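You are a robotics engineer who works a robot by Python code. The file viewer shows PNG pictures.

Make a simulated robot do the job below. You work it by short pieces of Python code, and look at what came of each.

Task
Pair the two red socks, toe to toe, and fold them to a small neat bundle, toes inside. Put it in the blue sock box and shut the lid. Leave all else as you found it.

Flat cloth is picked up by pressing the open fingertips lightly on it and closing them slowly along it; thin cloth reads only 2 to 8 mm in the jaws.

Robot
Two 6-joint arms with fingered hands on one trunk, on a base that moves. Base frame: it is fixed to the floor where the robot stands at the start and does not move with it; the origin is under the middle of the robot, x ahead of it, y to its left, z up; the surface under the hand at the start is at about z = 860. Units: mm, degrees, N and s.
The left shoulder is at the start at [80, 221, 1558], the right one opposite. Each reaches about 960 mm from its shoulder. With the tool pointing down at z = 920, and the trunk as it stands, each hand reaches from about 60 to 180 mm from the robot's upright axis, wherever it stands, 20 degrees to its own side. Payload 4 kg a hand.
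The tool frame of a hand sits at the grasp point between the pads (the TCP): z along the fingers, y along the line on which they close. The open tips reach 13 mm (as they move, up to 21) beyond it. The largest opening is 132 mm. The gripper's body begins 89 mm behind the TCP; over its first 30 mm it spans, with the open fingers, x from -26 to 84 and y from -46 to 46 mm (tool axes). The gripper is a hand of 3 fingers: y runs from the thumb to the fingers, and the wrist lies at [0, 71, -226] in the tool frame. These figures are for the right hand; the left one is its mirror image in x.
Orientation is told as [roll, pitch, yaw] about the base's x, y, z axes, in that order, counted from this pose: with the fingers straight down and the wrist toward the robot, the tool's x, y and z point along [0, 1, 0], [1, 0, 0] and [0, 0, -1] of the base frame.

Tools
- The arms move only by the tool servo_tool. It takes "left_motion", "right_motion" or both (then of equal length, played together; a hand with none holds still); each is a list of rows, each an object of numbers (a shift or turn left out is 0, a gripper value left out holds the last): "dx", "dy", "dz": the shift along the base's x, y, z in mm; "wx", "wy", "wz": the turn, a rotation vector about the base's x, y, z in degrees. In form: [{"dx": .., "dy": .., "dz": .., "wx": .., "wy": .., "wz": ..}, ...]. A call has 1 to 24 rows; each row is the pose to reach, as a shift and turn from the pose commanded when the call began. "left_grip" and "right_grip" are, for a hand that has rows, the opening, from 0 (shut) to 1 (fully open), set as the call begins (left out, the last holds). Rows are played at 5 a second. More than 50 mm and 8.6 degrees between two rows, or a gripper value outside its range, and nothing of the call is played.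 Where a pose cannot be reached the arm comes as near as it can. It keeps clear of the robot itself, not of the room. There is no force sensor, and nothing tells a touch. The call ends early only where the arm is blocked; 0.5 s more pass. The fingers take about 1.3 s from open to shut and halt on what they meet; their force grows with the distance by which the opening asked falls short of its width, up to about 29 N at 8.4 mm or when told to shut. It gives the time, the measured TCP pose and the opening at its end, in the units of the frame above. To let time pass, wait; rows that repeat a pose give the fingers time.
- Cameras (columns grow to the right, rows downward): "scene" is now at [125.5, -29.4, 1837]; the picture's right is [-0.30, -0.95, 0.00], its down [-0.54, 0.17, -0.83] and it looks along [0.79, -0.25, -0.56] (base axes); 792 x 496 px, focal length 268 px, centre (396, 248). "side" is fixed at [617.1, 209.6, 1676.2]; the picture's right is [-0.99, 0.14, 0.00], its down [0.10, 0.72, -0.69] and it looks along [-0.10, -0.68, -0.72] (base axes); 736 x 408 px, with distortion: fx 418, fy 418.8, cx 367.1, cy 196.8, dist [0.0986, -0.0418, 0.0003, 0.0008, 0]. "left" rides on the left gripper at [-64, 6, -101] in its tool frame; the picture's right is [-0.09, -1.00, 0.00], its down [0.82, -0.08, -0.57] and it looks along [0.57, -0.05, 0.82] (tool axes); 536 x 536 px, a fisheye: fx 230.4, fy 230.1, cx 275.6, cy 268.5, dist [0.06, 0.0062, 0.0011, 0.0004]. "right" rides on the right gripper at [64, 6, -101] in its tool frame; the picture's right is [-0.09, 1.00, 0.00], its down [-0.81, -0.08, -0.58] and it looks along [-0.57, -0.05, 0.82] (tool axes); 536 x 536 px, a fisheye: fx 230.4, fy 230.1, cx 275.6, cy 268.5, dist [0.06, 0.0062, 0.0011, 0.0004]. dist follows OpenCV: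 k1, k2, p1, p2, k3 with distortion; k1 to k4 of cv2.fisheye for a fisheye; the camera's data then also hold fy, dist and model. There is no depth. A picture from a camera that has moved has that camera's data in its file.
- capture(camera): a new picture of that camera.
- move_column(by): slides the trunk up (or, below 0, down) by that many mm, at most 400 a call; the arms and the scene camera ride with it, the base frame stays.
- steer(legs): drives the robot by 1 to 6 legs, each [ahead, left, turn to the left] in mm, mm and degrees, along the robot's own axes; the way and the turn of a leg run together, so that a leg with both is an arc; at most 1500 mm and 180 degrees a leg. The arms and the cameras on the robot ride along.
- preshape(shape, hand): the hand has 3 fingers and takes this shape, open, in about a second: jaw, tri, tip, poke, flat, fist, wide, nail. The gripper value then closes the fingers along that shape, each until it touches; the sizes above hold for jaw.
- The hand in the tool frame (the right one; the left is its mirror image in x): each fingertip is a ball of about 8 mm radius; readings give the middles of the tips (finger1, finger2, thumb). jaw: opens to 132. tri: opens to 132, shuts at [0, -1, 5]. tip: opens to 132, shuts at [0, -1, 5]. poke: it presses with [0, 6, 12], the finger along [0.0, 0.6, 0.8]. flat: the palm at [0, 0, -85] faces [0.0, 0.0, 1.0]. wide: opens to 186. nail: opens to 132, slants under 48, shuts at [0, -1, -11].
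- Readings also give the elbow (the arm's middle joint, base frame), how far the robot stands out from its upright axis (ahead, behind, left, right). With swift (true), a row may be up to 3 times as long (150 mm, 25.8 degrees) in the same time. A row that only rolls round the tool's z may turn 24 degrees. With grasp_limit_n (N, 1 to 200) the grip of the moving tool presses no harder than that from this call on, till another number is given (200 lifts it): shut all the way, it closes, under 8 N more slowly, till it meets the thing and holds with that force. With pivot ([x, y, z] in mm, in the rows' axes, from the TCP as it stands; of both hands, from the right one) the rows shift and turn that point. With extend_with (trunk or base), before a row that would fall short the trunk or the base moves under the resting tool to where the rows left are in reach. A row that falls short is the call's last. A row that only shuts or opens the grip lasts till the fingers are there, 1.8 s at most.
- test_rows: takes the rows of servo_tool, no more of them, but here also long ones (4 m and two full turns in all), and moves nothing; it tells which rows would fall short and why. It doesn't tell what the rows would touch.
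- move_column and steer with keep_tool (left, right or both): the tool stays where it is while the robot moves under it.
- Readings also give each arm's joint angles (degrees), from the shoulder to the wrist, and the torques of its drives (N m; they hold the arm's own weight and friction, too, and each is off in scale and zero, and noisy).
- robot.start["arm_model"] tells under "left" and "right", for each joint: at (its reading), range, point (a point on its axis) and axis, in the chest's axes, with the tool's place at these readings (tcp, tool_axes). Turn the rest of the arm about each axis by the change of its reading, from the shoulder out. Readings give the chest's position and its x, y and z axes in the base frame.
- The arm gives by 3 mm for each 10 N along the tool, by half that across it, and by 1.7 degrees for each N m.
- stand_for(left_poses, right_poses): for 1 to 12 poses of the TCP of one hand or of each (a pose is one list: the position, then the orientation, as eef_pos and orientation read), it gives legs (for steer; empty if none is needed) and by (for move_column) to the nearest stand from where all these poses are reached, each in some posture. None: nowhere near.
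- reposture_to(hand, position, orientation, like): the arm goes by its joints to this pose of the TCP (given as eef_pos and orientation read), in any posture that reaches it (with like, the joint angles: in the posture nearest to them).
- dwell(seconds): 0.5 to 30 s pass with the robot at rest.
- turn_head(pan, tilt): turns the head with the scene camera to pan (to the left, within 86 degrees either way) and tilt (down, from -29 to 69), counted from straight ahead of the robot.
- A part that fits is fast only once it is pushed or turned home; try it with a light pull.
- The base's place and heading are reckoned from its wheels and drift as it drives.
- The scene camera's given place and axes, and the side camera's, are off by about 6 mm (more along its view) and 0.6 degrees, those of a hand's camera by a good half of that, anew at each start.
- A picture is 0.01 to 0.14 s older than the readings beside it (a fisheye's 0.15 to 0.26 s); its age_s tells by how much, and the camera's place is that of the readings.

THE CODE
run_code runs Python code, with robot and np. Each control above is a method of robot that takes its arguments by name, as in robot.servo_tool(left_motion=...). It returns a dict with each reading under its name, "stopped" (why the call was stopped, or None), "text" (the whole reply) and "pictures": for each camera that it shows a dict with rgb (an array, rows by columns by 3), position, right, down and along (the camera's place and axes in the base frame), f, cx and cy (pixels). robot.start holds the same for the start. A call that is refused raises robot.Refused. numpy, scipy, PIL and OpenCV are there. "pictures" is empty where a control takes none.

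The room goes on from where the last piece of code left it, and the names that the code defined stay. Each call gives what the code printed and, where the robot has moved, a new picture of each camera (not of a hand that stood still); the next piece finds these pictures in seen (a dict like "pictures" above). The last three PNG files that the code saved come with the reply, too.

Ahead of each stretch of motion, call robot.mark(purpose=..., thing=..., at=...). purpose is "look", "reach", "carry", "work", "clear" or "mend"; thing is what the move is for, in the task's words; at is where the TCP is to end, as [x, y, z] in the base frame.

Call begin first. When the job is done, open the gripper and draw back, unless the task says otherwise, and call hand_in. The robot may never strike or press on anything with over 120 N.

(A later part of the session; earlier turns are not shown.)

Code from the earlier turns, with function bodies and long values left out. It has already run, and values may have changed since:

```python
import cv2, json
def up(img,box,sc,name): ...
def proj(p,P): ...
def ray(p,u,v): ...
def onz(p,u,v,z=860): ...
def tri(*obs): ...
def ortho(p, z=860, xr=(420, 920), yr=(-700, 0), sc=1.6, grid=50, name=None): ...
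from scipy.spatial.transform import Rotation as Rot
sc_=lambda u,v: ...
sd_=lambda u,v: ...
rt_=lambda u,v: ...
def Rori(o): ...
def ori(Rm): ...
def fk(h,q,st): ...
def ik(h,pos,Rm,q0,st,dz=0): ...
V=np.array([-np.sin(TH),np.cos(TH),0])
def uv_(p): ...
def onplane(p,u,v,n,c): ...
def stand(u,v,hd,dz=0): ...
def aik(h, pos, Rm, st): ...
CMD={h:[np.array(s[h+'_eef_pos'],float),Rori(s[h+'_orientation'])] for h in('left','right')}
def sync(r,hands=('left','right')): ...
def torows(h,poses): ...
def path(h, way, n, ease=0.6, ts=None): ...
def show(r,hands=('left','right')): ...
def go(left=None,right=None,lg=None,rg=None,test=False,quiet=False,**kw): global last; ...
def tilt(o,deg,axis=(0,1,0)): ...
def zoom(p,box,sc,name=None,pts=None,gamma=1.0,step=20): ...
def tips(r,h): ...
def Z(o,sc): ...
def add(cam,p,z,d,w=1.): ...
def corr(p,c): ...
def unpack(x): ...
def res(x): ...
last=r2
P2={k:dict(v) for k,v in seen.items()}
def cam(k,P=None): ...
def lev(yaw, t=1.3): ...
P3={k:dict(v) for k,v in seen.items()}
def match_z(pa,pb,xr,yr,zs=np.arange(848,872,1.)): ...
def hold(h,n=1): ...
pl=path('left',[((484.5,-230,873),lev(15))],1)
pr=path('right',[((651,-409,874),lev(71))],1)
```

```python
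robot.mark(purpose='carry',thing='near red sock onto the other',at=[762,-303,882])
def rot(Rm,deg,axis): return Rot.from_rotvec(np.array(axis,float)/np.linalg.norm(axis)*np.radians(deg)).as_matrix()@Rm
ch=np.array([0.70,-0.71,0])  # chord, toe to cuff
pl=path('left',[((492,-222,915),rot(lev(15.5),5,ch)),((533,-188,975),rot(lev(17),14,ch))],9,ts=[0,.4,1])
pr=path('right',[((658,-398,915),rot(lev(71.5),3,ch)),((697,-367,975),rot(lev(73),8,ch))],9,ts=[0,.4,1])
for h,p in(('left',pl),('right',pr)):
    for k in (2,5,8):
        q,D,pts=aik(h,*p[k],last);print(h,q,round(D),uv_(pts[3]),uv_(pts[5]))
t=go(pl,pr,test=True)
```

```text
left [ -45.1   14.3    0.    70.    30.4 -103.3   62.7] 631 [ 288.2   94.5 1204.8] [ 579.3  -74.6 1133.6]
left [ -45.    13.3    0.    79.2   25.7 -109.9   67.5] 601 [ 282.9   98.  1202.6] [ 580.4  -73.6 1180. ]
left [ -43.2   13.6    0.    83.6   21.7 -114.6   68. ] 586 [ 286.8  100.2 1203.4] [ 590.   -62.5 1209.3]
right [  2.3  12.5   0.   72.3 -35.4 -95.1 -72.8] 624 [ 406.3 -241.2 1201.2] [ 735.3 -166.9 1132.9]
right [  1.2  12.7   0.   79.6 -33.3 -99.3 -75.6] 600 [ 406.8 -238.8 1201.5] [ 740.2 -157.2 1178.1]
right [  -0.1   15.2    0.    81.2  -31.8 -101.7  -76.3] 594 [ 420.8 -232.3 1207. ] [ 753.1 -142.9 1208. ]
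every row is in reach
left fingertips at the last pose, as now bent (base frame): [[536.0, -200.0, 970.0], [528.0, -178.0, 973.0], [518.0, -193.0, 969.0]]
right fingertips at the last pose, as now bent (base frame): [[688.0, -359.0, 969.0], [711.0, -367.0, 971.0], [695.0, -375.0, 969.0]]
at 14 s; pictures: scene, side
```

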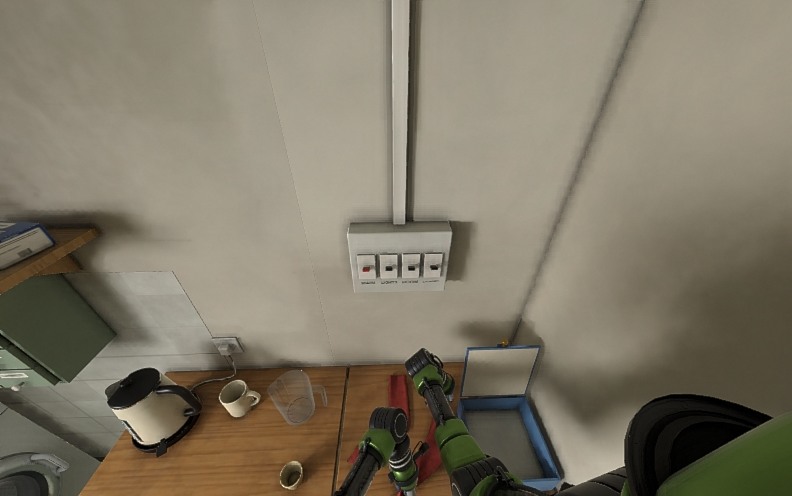

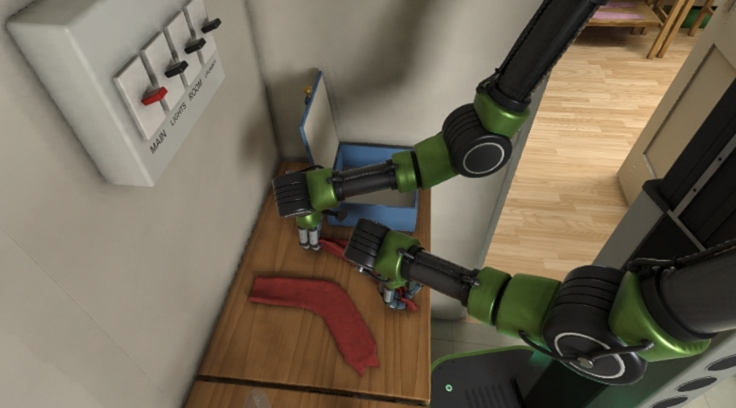

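```python
r=go(pl,pr)
```

```text
t 16.4 stopped None
left [ 534.7 -187.4  976.6] [  6.8 -13.7  16.3] w 8.4 | cmd [ 533. -188.  975.] [  6.6 -13.7  16.1]
   tips [[-12.3, -2.5, 2.5], [11.7, -2.8, 2.2], [0.8, -17.7, 1.1]] q [-43.5, 13.3, 0.0, 84.6, 21.7, -115.0, 68.7] tq [-0.66, 15.55, -0.81, 6.61, 0.11, -0.47, -0.05]
right [ 697.3 -369.8  974.3] [-3.7 -8.3 73.4] w 0.0 | cmd [ 697. -367.  975.] [-3.8 -8.3 73.3]
   tips [[11.9, 5.0, 4.5], [-11.9, 4.7, 4.7], [-0.5, -7.8, 3.5]] q [0.0, 14.5, 0.0, 82.7, -32.1, -102.2, -76.9] tq [0.99, 12.75, -1.0, 7.59, -0.3, -0.11, 0.19]
at 17 s; pictures: scene, right, left, side
```

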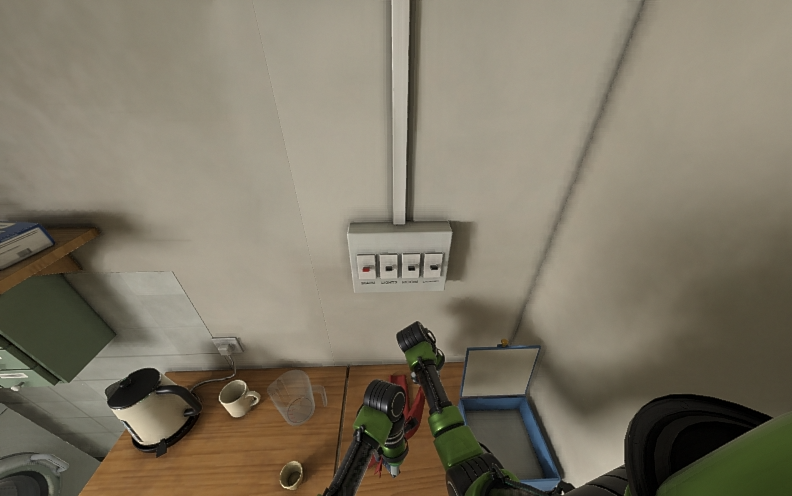

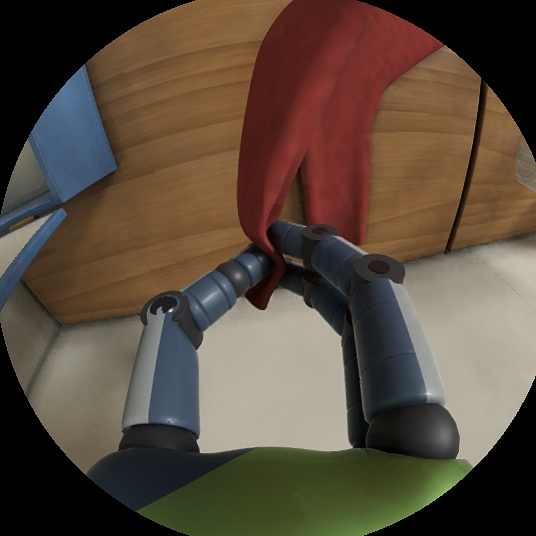

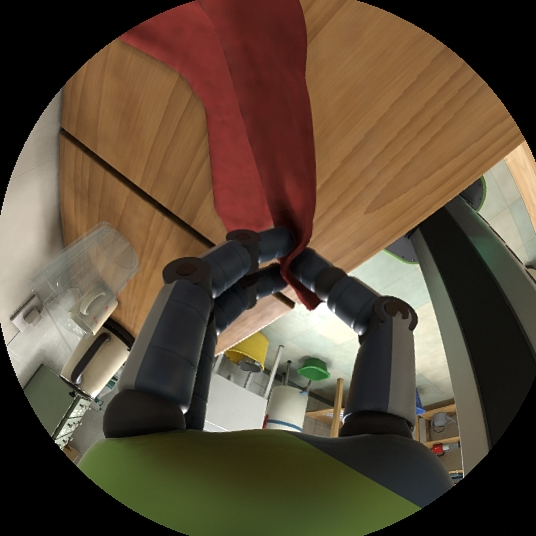

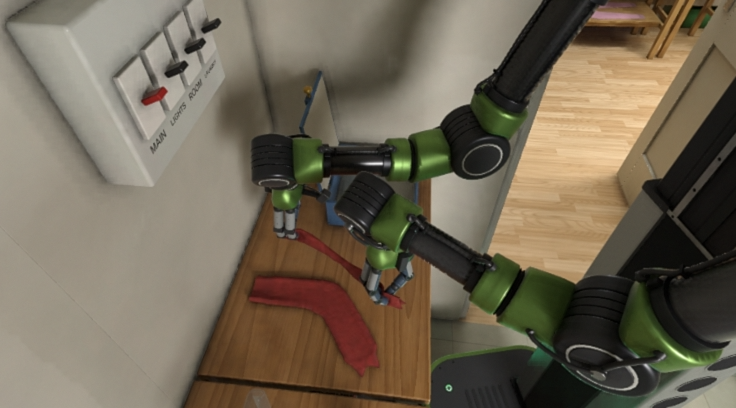

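```python
La,Ra=CMD['left'][0].copy(),CMD['right'][0].copy()
Lb,Rb=np.array([591.5,-135.5,880]),np.array([760,-301,881])
RLb=lev(19.5); RRb=rot(lev(76),-5,V)
def wp(a,b,f,z): p=a+(b-a)*f; p[2]=z; return p
pl=path('left',[(wp(La,Lb,.5,960),rot(lev(18),14,ch)),(wp(La,Lb,.75,933),rot(lev(19),10,ch)),(wp(La,Lb,.94,903),rot(lev(19.5),4,ch)),(Lb,RLb)],12)
pr=path('right',[(wp(Ra,Rb,.5,960),rot(lev(74.5),8,ch)),(wp(Ra,Rb,.75,933),rot(lev(75),7,ch)),(wp(Ra,Rb,.94,903),rot(RRb,2,ch)),(Rb,RRb)],12)
for h,p in(('left',pl),('right',pr)):
    for k in (2,5,8,11):
        q,D,pts=aik(h,*p[k],last);print(h,q,round(D),uv_(pts[3]),uv_(pts[5]))
t=go(pl,pr,test=True)
print(uv_(onz(cam('right',P3),250,390,860)))
```

```text
left [ -40.    14.     0.    81.8   20.6 -114.1   64.8] 592 [ 292.4  105.7 1204.3] [ 604.2  -40.  1202. ]
left [ -35.2   15.3    0.    75.6   21.7 -110.9   59.3] 614 [ 303.8  113.1 1207.2] [ 625.4   -5.  1174.6]
left [ -29.9   18.3    0.    64.8   25.5 -107.1   51.9] 646 [ 325.2  120.2 1214.8] [ 649.    34.  1136.3]
left [ -27.3   21.4    0.    55.1   27.8 -103.8   46.4] 671 [ 344.7  123.  1223.6] [ 661.1   53.7 1107.1]
right [  -2.4   18.3    0.    75.8  -31.6 -100.3  -73.7] 613 [ 437.7 -221.  1214.9] [ 765.8 -118.4 1201.7]
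right [ -5.1  23.2   0.   64.2 -31.4 -95.9 -69. ] 648 [ 462.6 -204.2 1229.4] [ 782.   -87.6 1176.7]
right [ -8.6  28.8   0.   48.2 -35.2 -88.8 -60.2] 686 [ 487.1 -181.2 1248.9] [ 784.8  -51.  1135.5]
right [ -9.8  36.5   0.   29.6 -37.1 -82.2 -53.4] 713 [ 520.9 -160.6 1280.2] [ 791.   -35.8 1107.2]
every row is in reach
left fingertips at the last pose, as now bent (base frame): [[594.0, -149.0, 876.0], [586.0, -126.0, 877.0], [576.0, -142.0, 878.0]]
right fingertips at the last pose, as now bent (base frame): [[750.0, -295.0, 874.0], [774.0, -300.0, 876.0], [759.0, -310.0, 876.0]]
[ 899.7 -290.1  860. ]
at 17 s; pictures: scene, side
```

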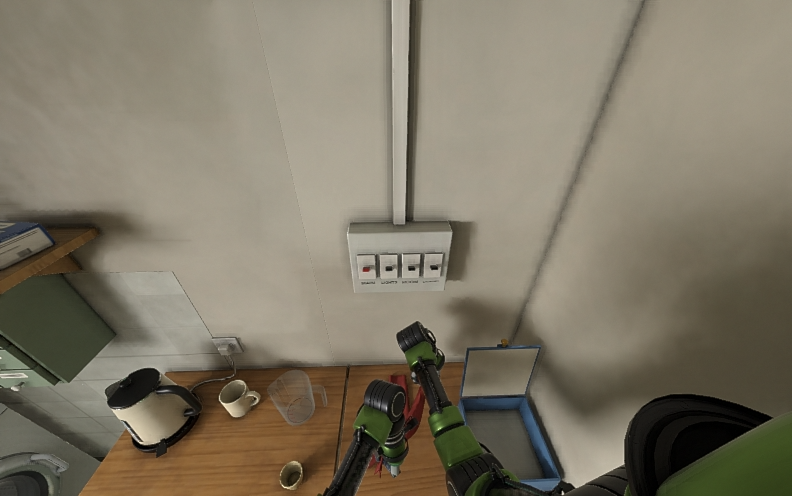

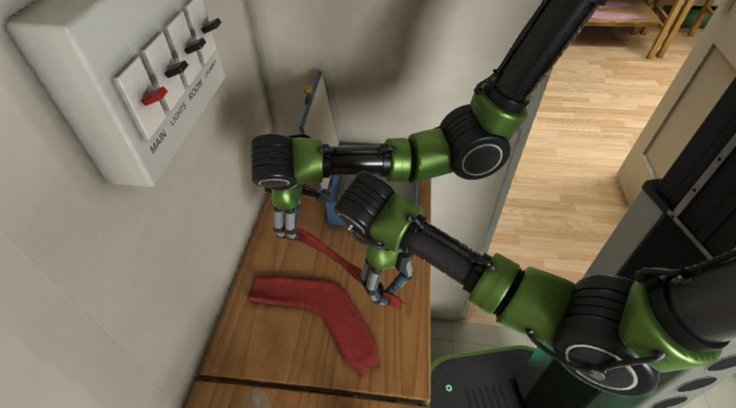

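```python
r=go(pl[:9],pr[:9])
ortho(cam('right'),z=868,xr=(500,880),yr=(-460,-60),sc=2.2,name='a.png')
ortho(cam('left'),z=868,xr=(500,880),yr=(-460,-60),sc=2.2,name='b.png')
zoom(seen['side'],(220,220,440,400),5,'c.png',gamma=.7);
```

```text
t 19.4 stopped None
left [ 587.8 -138.7  904.9] [ 2.  -5.4 19.6] w 7.9 | cmd [ 587.5 -139.1  905.3] [ 1.9 -5.3 19.4]
   tips [[-12.3, -2.5, 2.5], [11.6, -3.8, 2.6], [0.8, -17.7, 1.1]] q [-30.1, 17.5, 0.0, 66.4, 25.5, -107.4, 52.6] tq [-0.33, 15.91, -0.72, 7.05, 0.31, -0.38, -0.11]
right [ 755.2 -307.   906.7] [-5.6 -3.6 75.9] w 0.0 | cmd [ 755.1 -306.1  907.2] [-5.7 -3.5 76. ]
   tips [[11.9, 5.0, 4.5], [-11.9, 4.7, 4.7], [-0.5, -7.8, 3.5]] q [-8.6, 27.8, 0.0, 50.3, -35.2, -89.6, -60.7] tq [0.74, 16.14, -1.33, 6.77, -0.55, -0.31, 0.2]
at 19 s; pictures: scene, right, left, side, a.png, b.png, c.png
```

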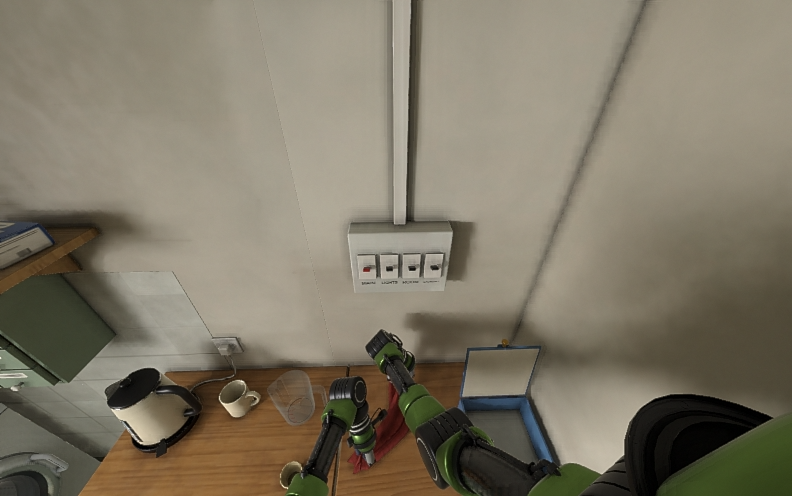

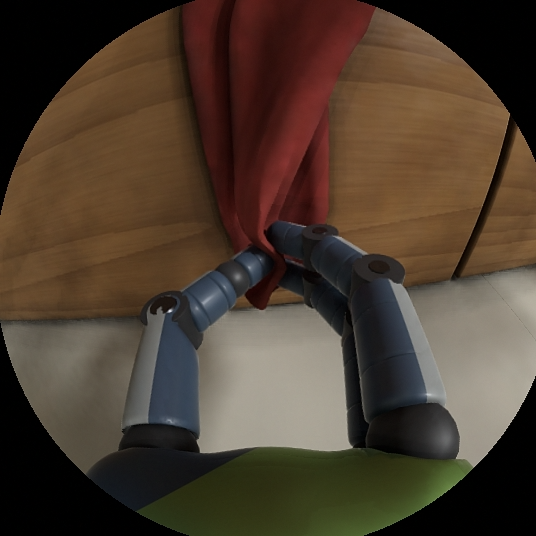

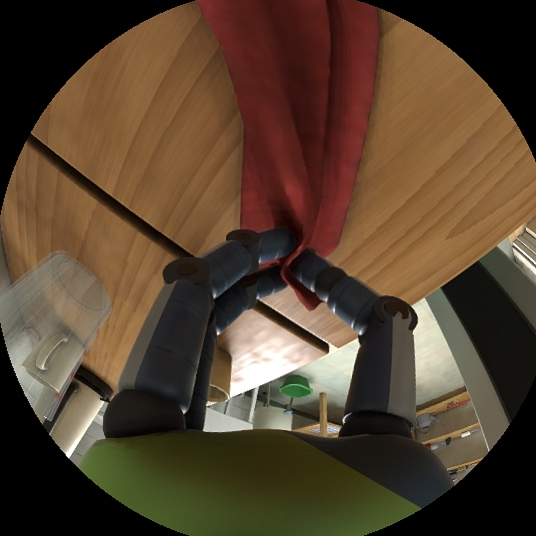

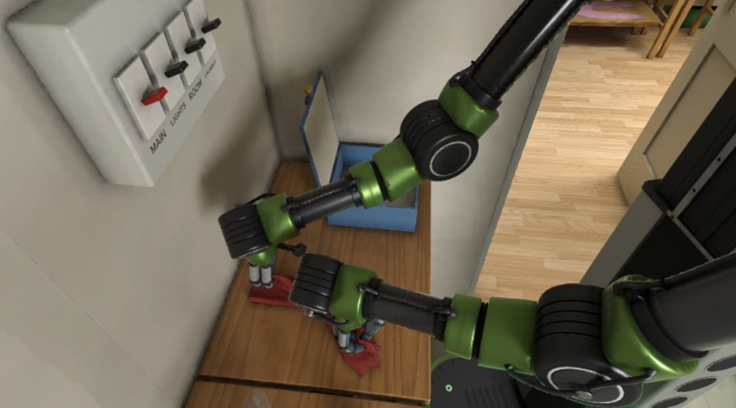

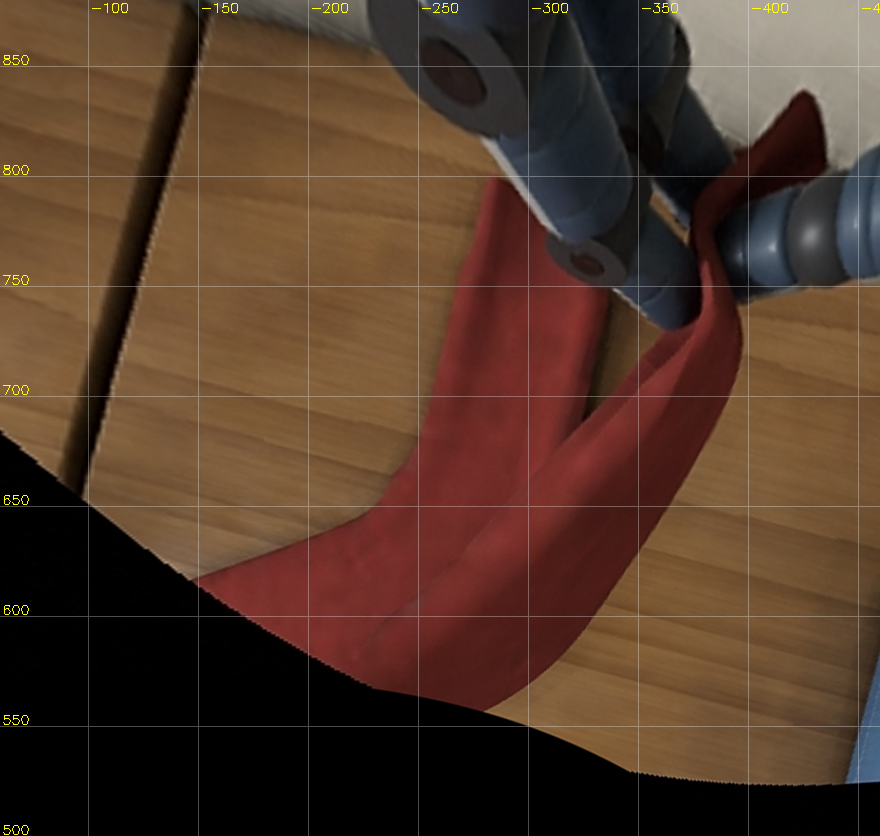

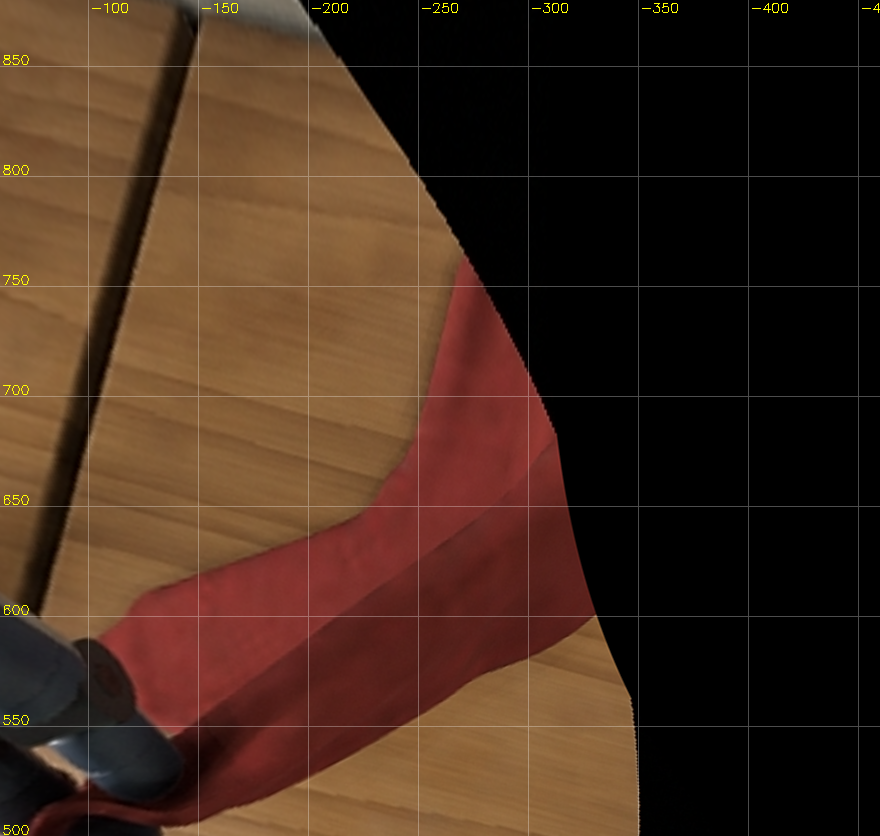

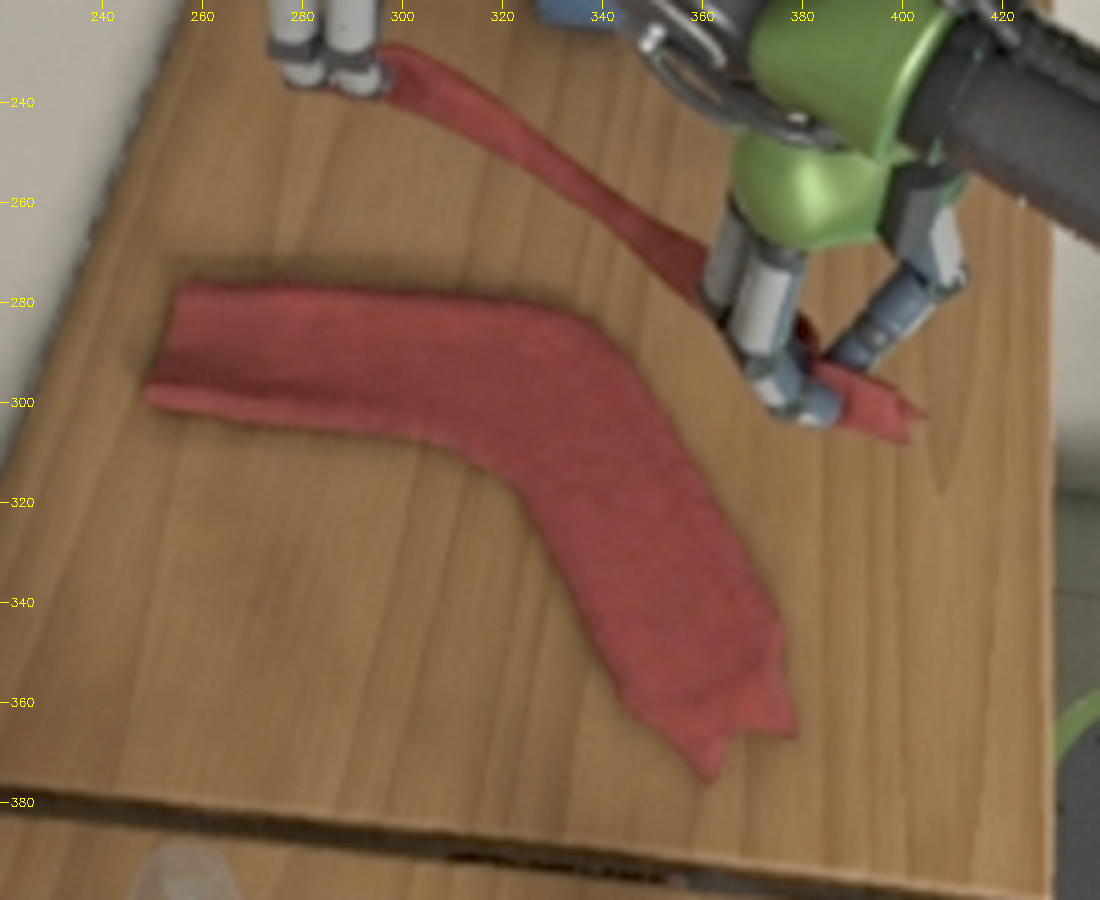

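```python
print(r['pictures'].keys())
ortho(cam('right'),z=868,xr=(500,880),yr=(-460,-60),sc=2.2,name='a.png')
ortho(cam('left'),z=868,xr=(500,880),yr=(-460,-60),sc=2.2,name='b.png')
zoom(seen['scene'],(330,370,450,496),8,'c.png',gamma=.7);
```

```text
dict_keys([])
at 19 s; pictures: a.png, b.png, c.png
```

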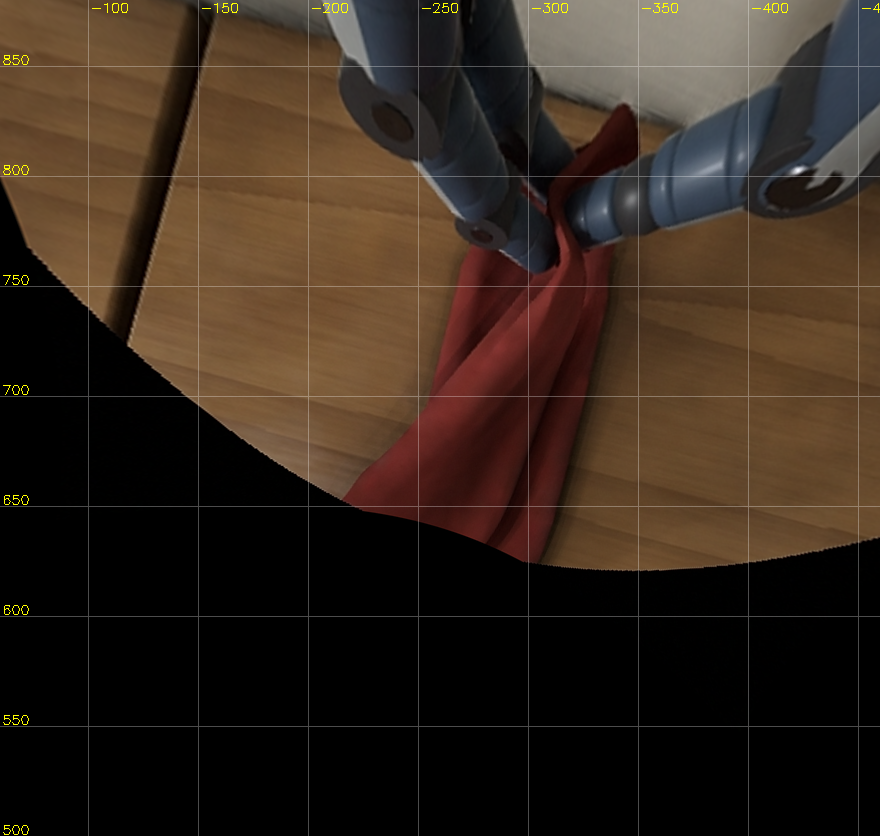

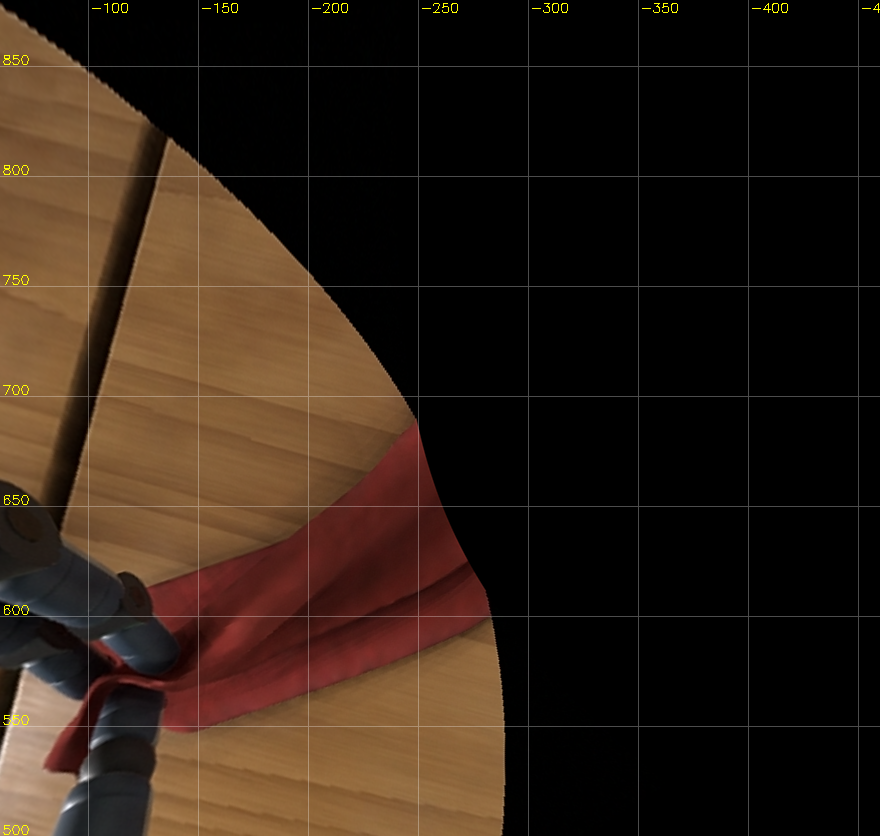

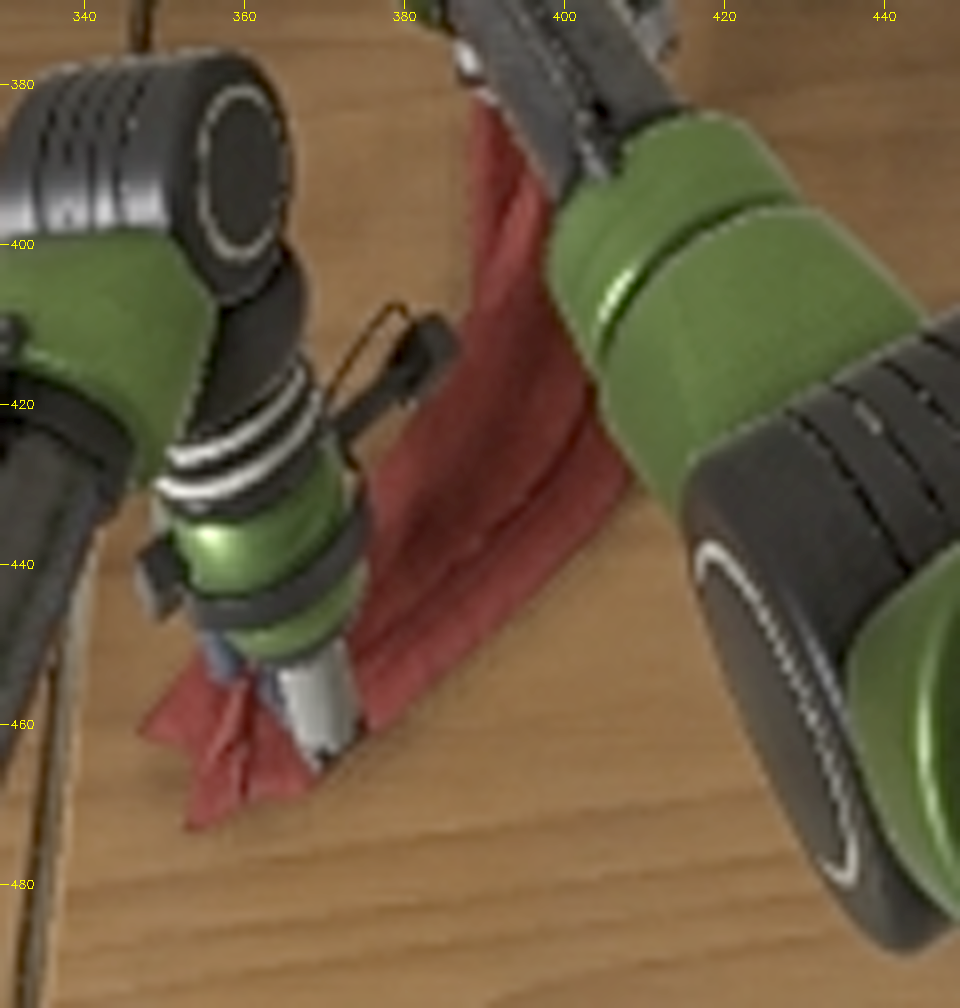

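```python
pl=path('left',[((589,-141,880),lev(19.5))],4)
pr=path('right',[((755.5,-303,880),RRb)],4)
r=go(pl,pr)
robot.mark(purpose='clear',thing='near red sock onto the other',at=[755.5,-303,880])
r=go(hold('left',3),hold('right',3),lg=0.36,rg=0.36)
```

```text
t 20.7 stopped None
left [ 588.7 -140.7  879.2] [ 0.1 -1.5 19.7] w 7.9 | cmd [ 589. -141.  880.] [ 0.  -1.3 19.5]
   tips [[-12.3, -2.5, 2.5], [11.6, -3.8, 2.6], [0.8, -17.7, 1.1]] q [-28.3, 20.6, 0.0, 56.7, 28.2, -103.7, 47.8] tq [-0.04, 17.4, -0.94, 6.13, 0.53, -0.38, -0.15]
right [ 757.3 -304.7  878.9] [-5.2 -1.2 76.1] w 0.0 | cmd [ 755.5 -303.   880. ] [-5.  -1.3 76.1]
   tips [[11.9, 5.0, 4.5], [-11.9, 4.7, 4.7], [-0.5, -7.8, 3.5]] q [-9.7, 33.0, 0.0, 36.0, -37.1, -84.2, -54.9] tq [0.68, 16.55, -1.34, 5.95, -0.43, -0.34, 0.14]
t 22.2 stopped None
left [ 588.6 -140.8  879.3] [ 0.1 -1.5 19.6] w 47.3 | cmd [ 589. -141.  880.] [ 0.  -1.3 19.5]
   tips [[-12.6, 31.4, 4.4], [11.9, 31.5, 4.6], [0.5, -33.0, 3.7]] q [-28.4, 20.6, 0.0, 56.7, 28.2, -103.7, 47.8] tq [-0.25, 17.51, -0.76, 6.34, 0.43, -0.43, -0.12]
right [ 757.1 -304.9  878.7] [-5.2 -1.2 76. ] w 47.3 | cmd [ 755.5 -303.   880. ] [-5.  -1.3 76.1]
   tips [[12.2, 31.8, 5.0], [-12.4, 31.9, 4.4], [-0.6, -32.4, 3.9]] q [-9.7, 33.1, 0.0, 35.9, -37.2, -84.2, -54.9] tq [0.99, 16.35, -1.02, 6.66, -0.38, -0.36, 0.11]
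at 22 s; pictures: scene, right, left, side
```

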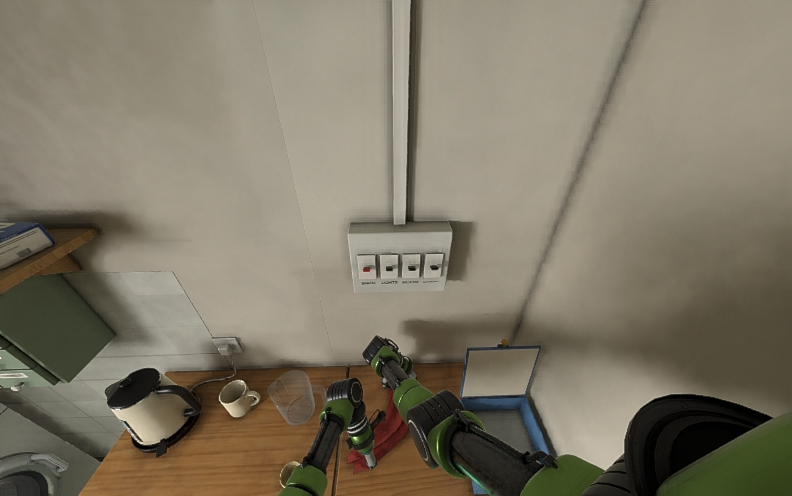

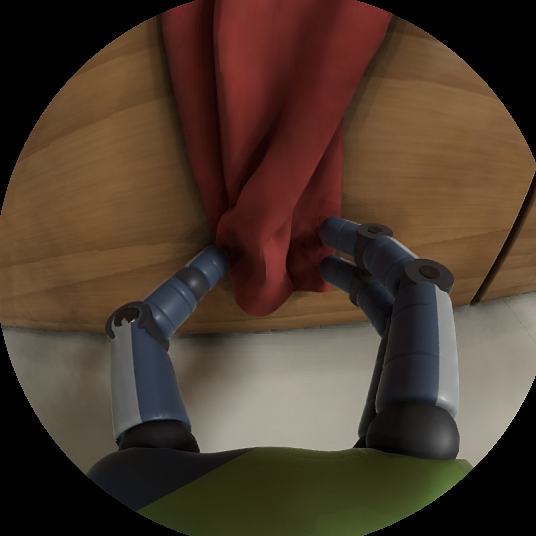

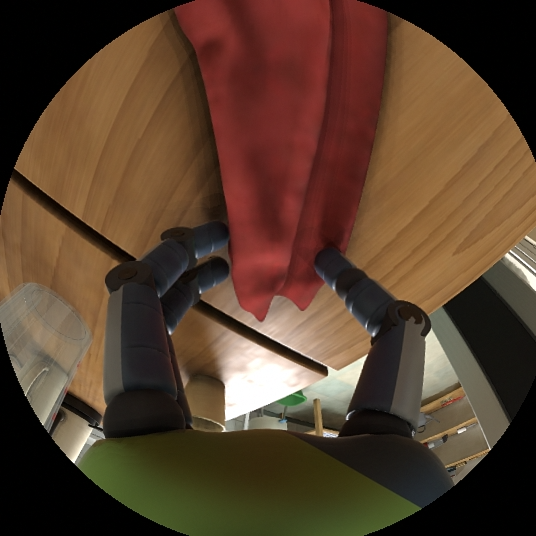

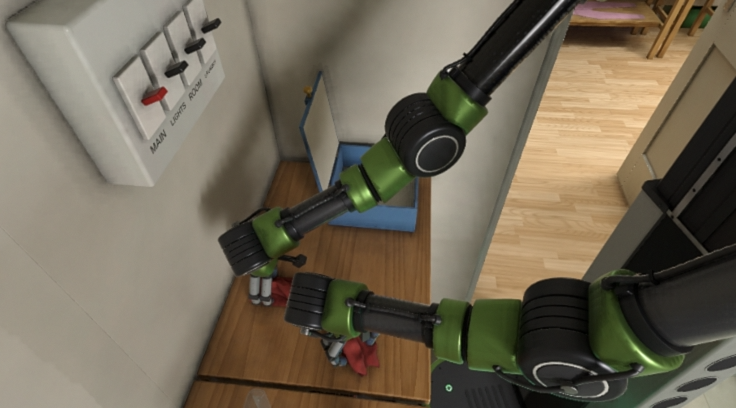

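```python
pl=path('left',[((586,-138,915),rot(lev(19.5),3,ch)),((520,-60,950),rot(lev(25),10,ch)),((385,75,950),rot(lev(35),8,ch))],13,ts=[0,.2,.52,1])
pr=path('right',[((752,-302,915),RRb),((715,-270,965),lev(86)),((612,-195,965),lev(109.5))],13,ts=[0,.2,.5,1])
for h,p in(('left',pl),('right',pr)):
    for k in (2,5,8,12):
        q,D,pts=aik(h,*p[k],last);print(h,q,round(D),uv_(pts[3]),uv_(pts[5]))
rr=robot.test_rows(left_motion=torows('left',pl),right_motion=torows('right',pr));print(rr['text'])
if 'every row' in rr['text']:
    robot.mark(purpose='reach',thing='toes of the paired socks',at=[585,-135,876])
    r=go(pl,pr,lg=0.55,rg=0.45)
```

```text
left [ -29.1   18.3    0.    65.7   27.  -108.7   51.6] 644 [ 325.8  122.4 1214.4] [ 651.8   40.6 1140.8]
left [ -27.9    4.     0.    91.3   24.4 -115.6   58.9] 556 [ 239.2  145.4 1187.1] [ 574.6   68.5 1181.1]
left [ -20.7  -12.3    0.   108.6   23.6 -116.3   57.4] 481 [ 134.5  163.9 1184. ] [ 477.   129.8 1184.3]
left [  -6.2  -27.2    0.   119.6   20.8 -115.9   46.4] 427 [  40.8  138.7 1207.5] [ 380.1  191.  1183.9]
right [ -9.8  29.8   0.   46.8 -36.7 -90.7 -59.7] 688 [ 490.1 -174.9 1252.3] [ 784.3  -38.8 1136.6]
right [ -12.8   23.3    0.    66.3  -37.3 -100.8  -74.3] 642 [ 453.3 -181.6 1229.4] [ 755.8  -22.5 1189.4]
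right [ -19.    14.7    0.    79.3  -38.4 -100.7  -83. ] 601 [ 400.6 -193.1 1205.7] [ 685.7   -0.9 1192. ]
right [ -27.3    6.5    0.    90.1  -38.9 -100.3  -87.7] 561 [ 350.3 -213.2 1190.4] [ 605.    18.2 1191.9]
left hand would fall short: row 8 (row 8: joint 5 at its end (1 is at the shoulder); short by 13.0 mm and 1.0 degrees; another posture of the arm reaches the last pose; with extend_with the robot looks for a place from which the rows are in reach)
left fingertips at the last pose, as now bent (base frame): [[419.0, 83.0, 949.0], [406.0, 103.0, 950.0], [360.0, 56.0, 940.0]]
right fingertips at the last pose, as now bent (base frame): [[590.0, -170.0, 960.0], [613.0, -162.0, 960.0], [623.0, -227.0, 959.0]]
at 22 s; pictures: scene, side
```

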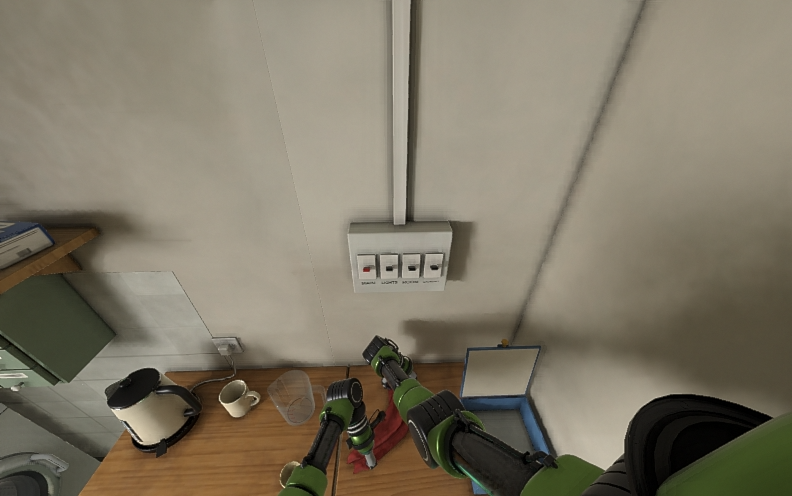

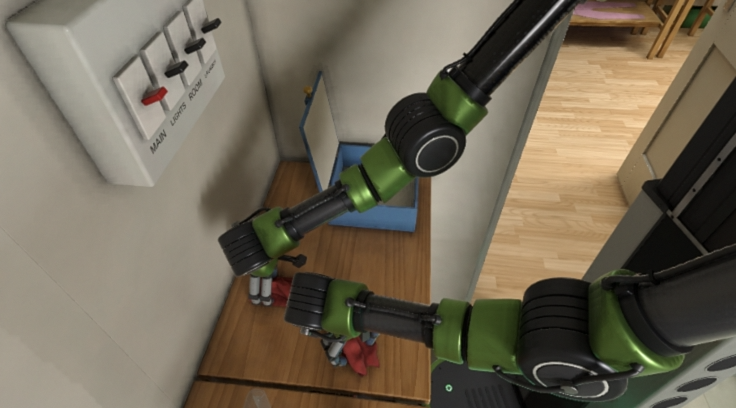

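```python
pl=path('left',[((586,-138,915),rot(lev(20),5,ch)),((520,-60,948),rot(lev(28),17,ch)),((395,85,948),rot(lev(40),17,ch))],13,ts=[0,.2,.52,1])
print([round(aik('left',*x,last)[0][5]) for x in pl])
rr=robot.test_rows(left_motion=torows('left',pl),right_motion=torows('right',pr));print(rr['text'])
if 'every row' in rr['text']:
    robot.mark(purpose='reach',thing='toes of the paired socks',at=[585,-135,876])
    r=go(pl,pr,lg=0.55,rg=0.45)
```

```text
[-105, -106, -108, -109, -111, -112, -111, -111, -110, -108, -107, -106, -106]
every row is in reach
left fingertips at the last pose, as now bent (base frame): [[428.0, 95.0, 952.0], [413.0, 114.0, 953.0], [373.0, 65.0, 933.0]]
right fingertips at the last pose, as now bent (base frame): [[590.0, -170.0, 960.0], [613.0, -162.0, 960.0], [623.0, -227.0, 959.0]]
t 25.5 stopped None
left [395.9  85.6 947.2] [  1.6 -18.2  39.6] w 71.9 | cmd [395.  85. 948.] [  1.4 -18.2  39.8]
   tips [[-12.0, 43.8, 4.2], [12.0, 43.7, 5.4], [-0.4, -44.9, 4.2]] q [-10.4, -30.3, 0.0, 121.4, 16.2, -105.8, 52.6] tq [-0.64, -1.76, -0.69, 6.99, 0.05, -0.26, -0.07]
right [ 611.4 -194.5  962.3] [ -0.2  -0.9 109.3] w 59.1 | cmd [ 612. -195.  965.] [ -0.   -1.3 109.5]
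   tips [[11.9, 36.9, 4.9], [-11.4, 37.1, 4.7], [0.6, -40.1, 3.4]] q [-27.8, 5.9, 0.0, 90.6, -39.3, -100.5, -87.0] tq [1.57, 9.22, -1.06, 7.4, -0.32, -0.19, 0.09]
at 26 s; pictures: scene, right, left, side
```

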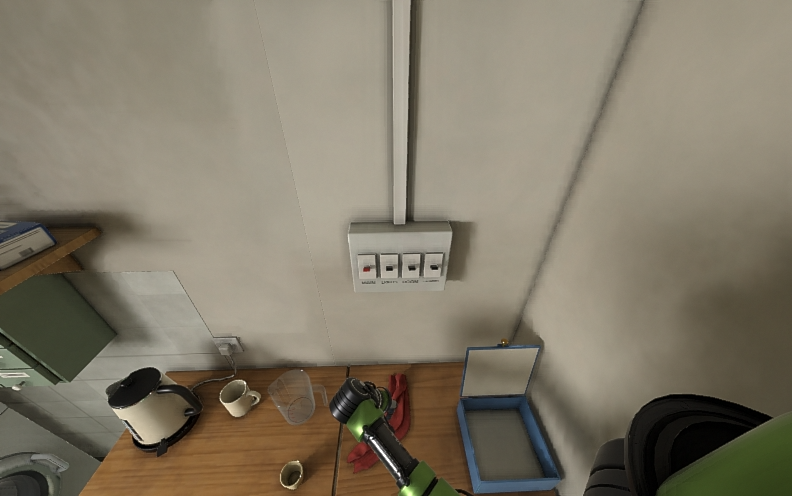

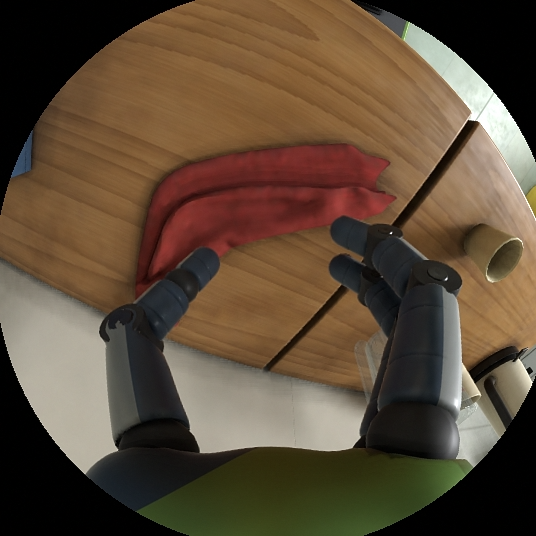

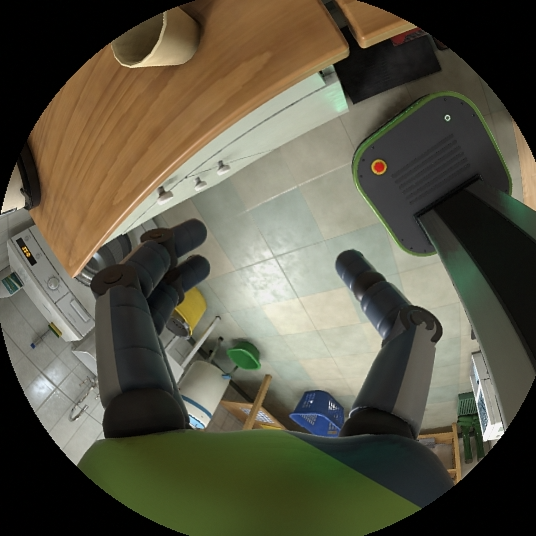

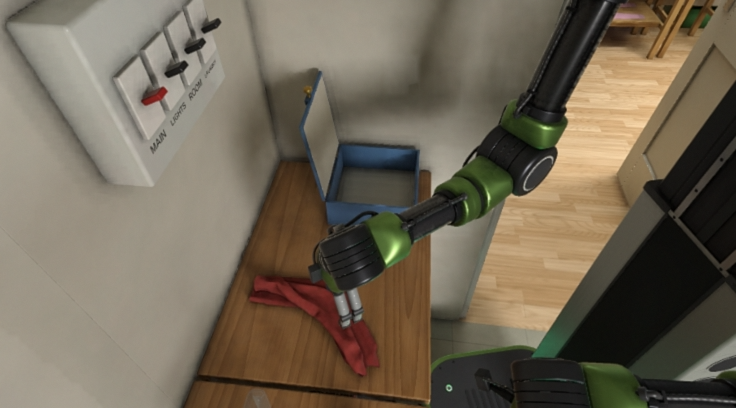

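```python
P4={k:dict(v) for k,v in seen.items()}
ortho(cam('right'),z=870,xr=(500,850),yr=(-400,-60),sc=3,name='a.png')
zoom(seen['right'],(120,120,420,320),4.5,'b.png',gamma=.7)
zoom(seen['side'],(235,255,405,390),7,'c.png',gamma=.7);
```

```text
at 26 s; pictures: a.png, b.png, c.png
```

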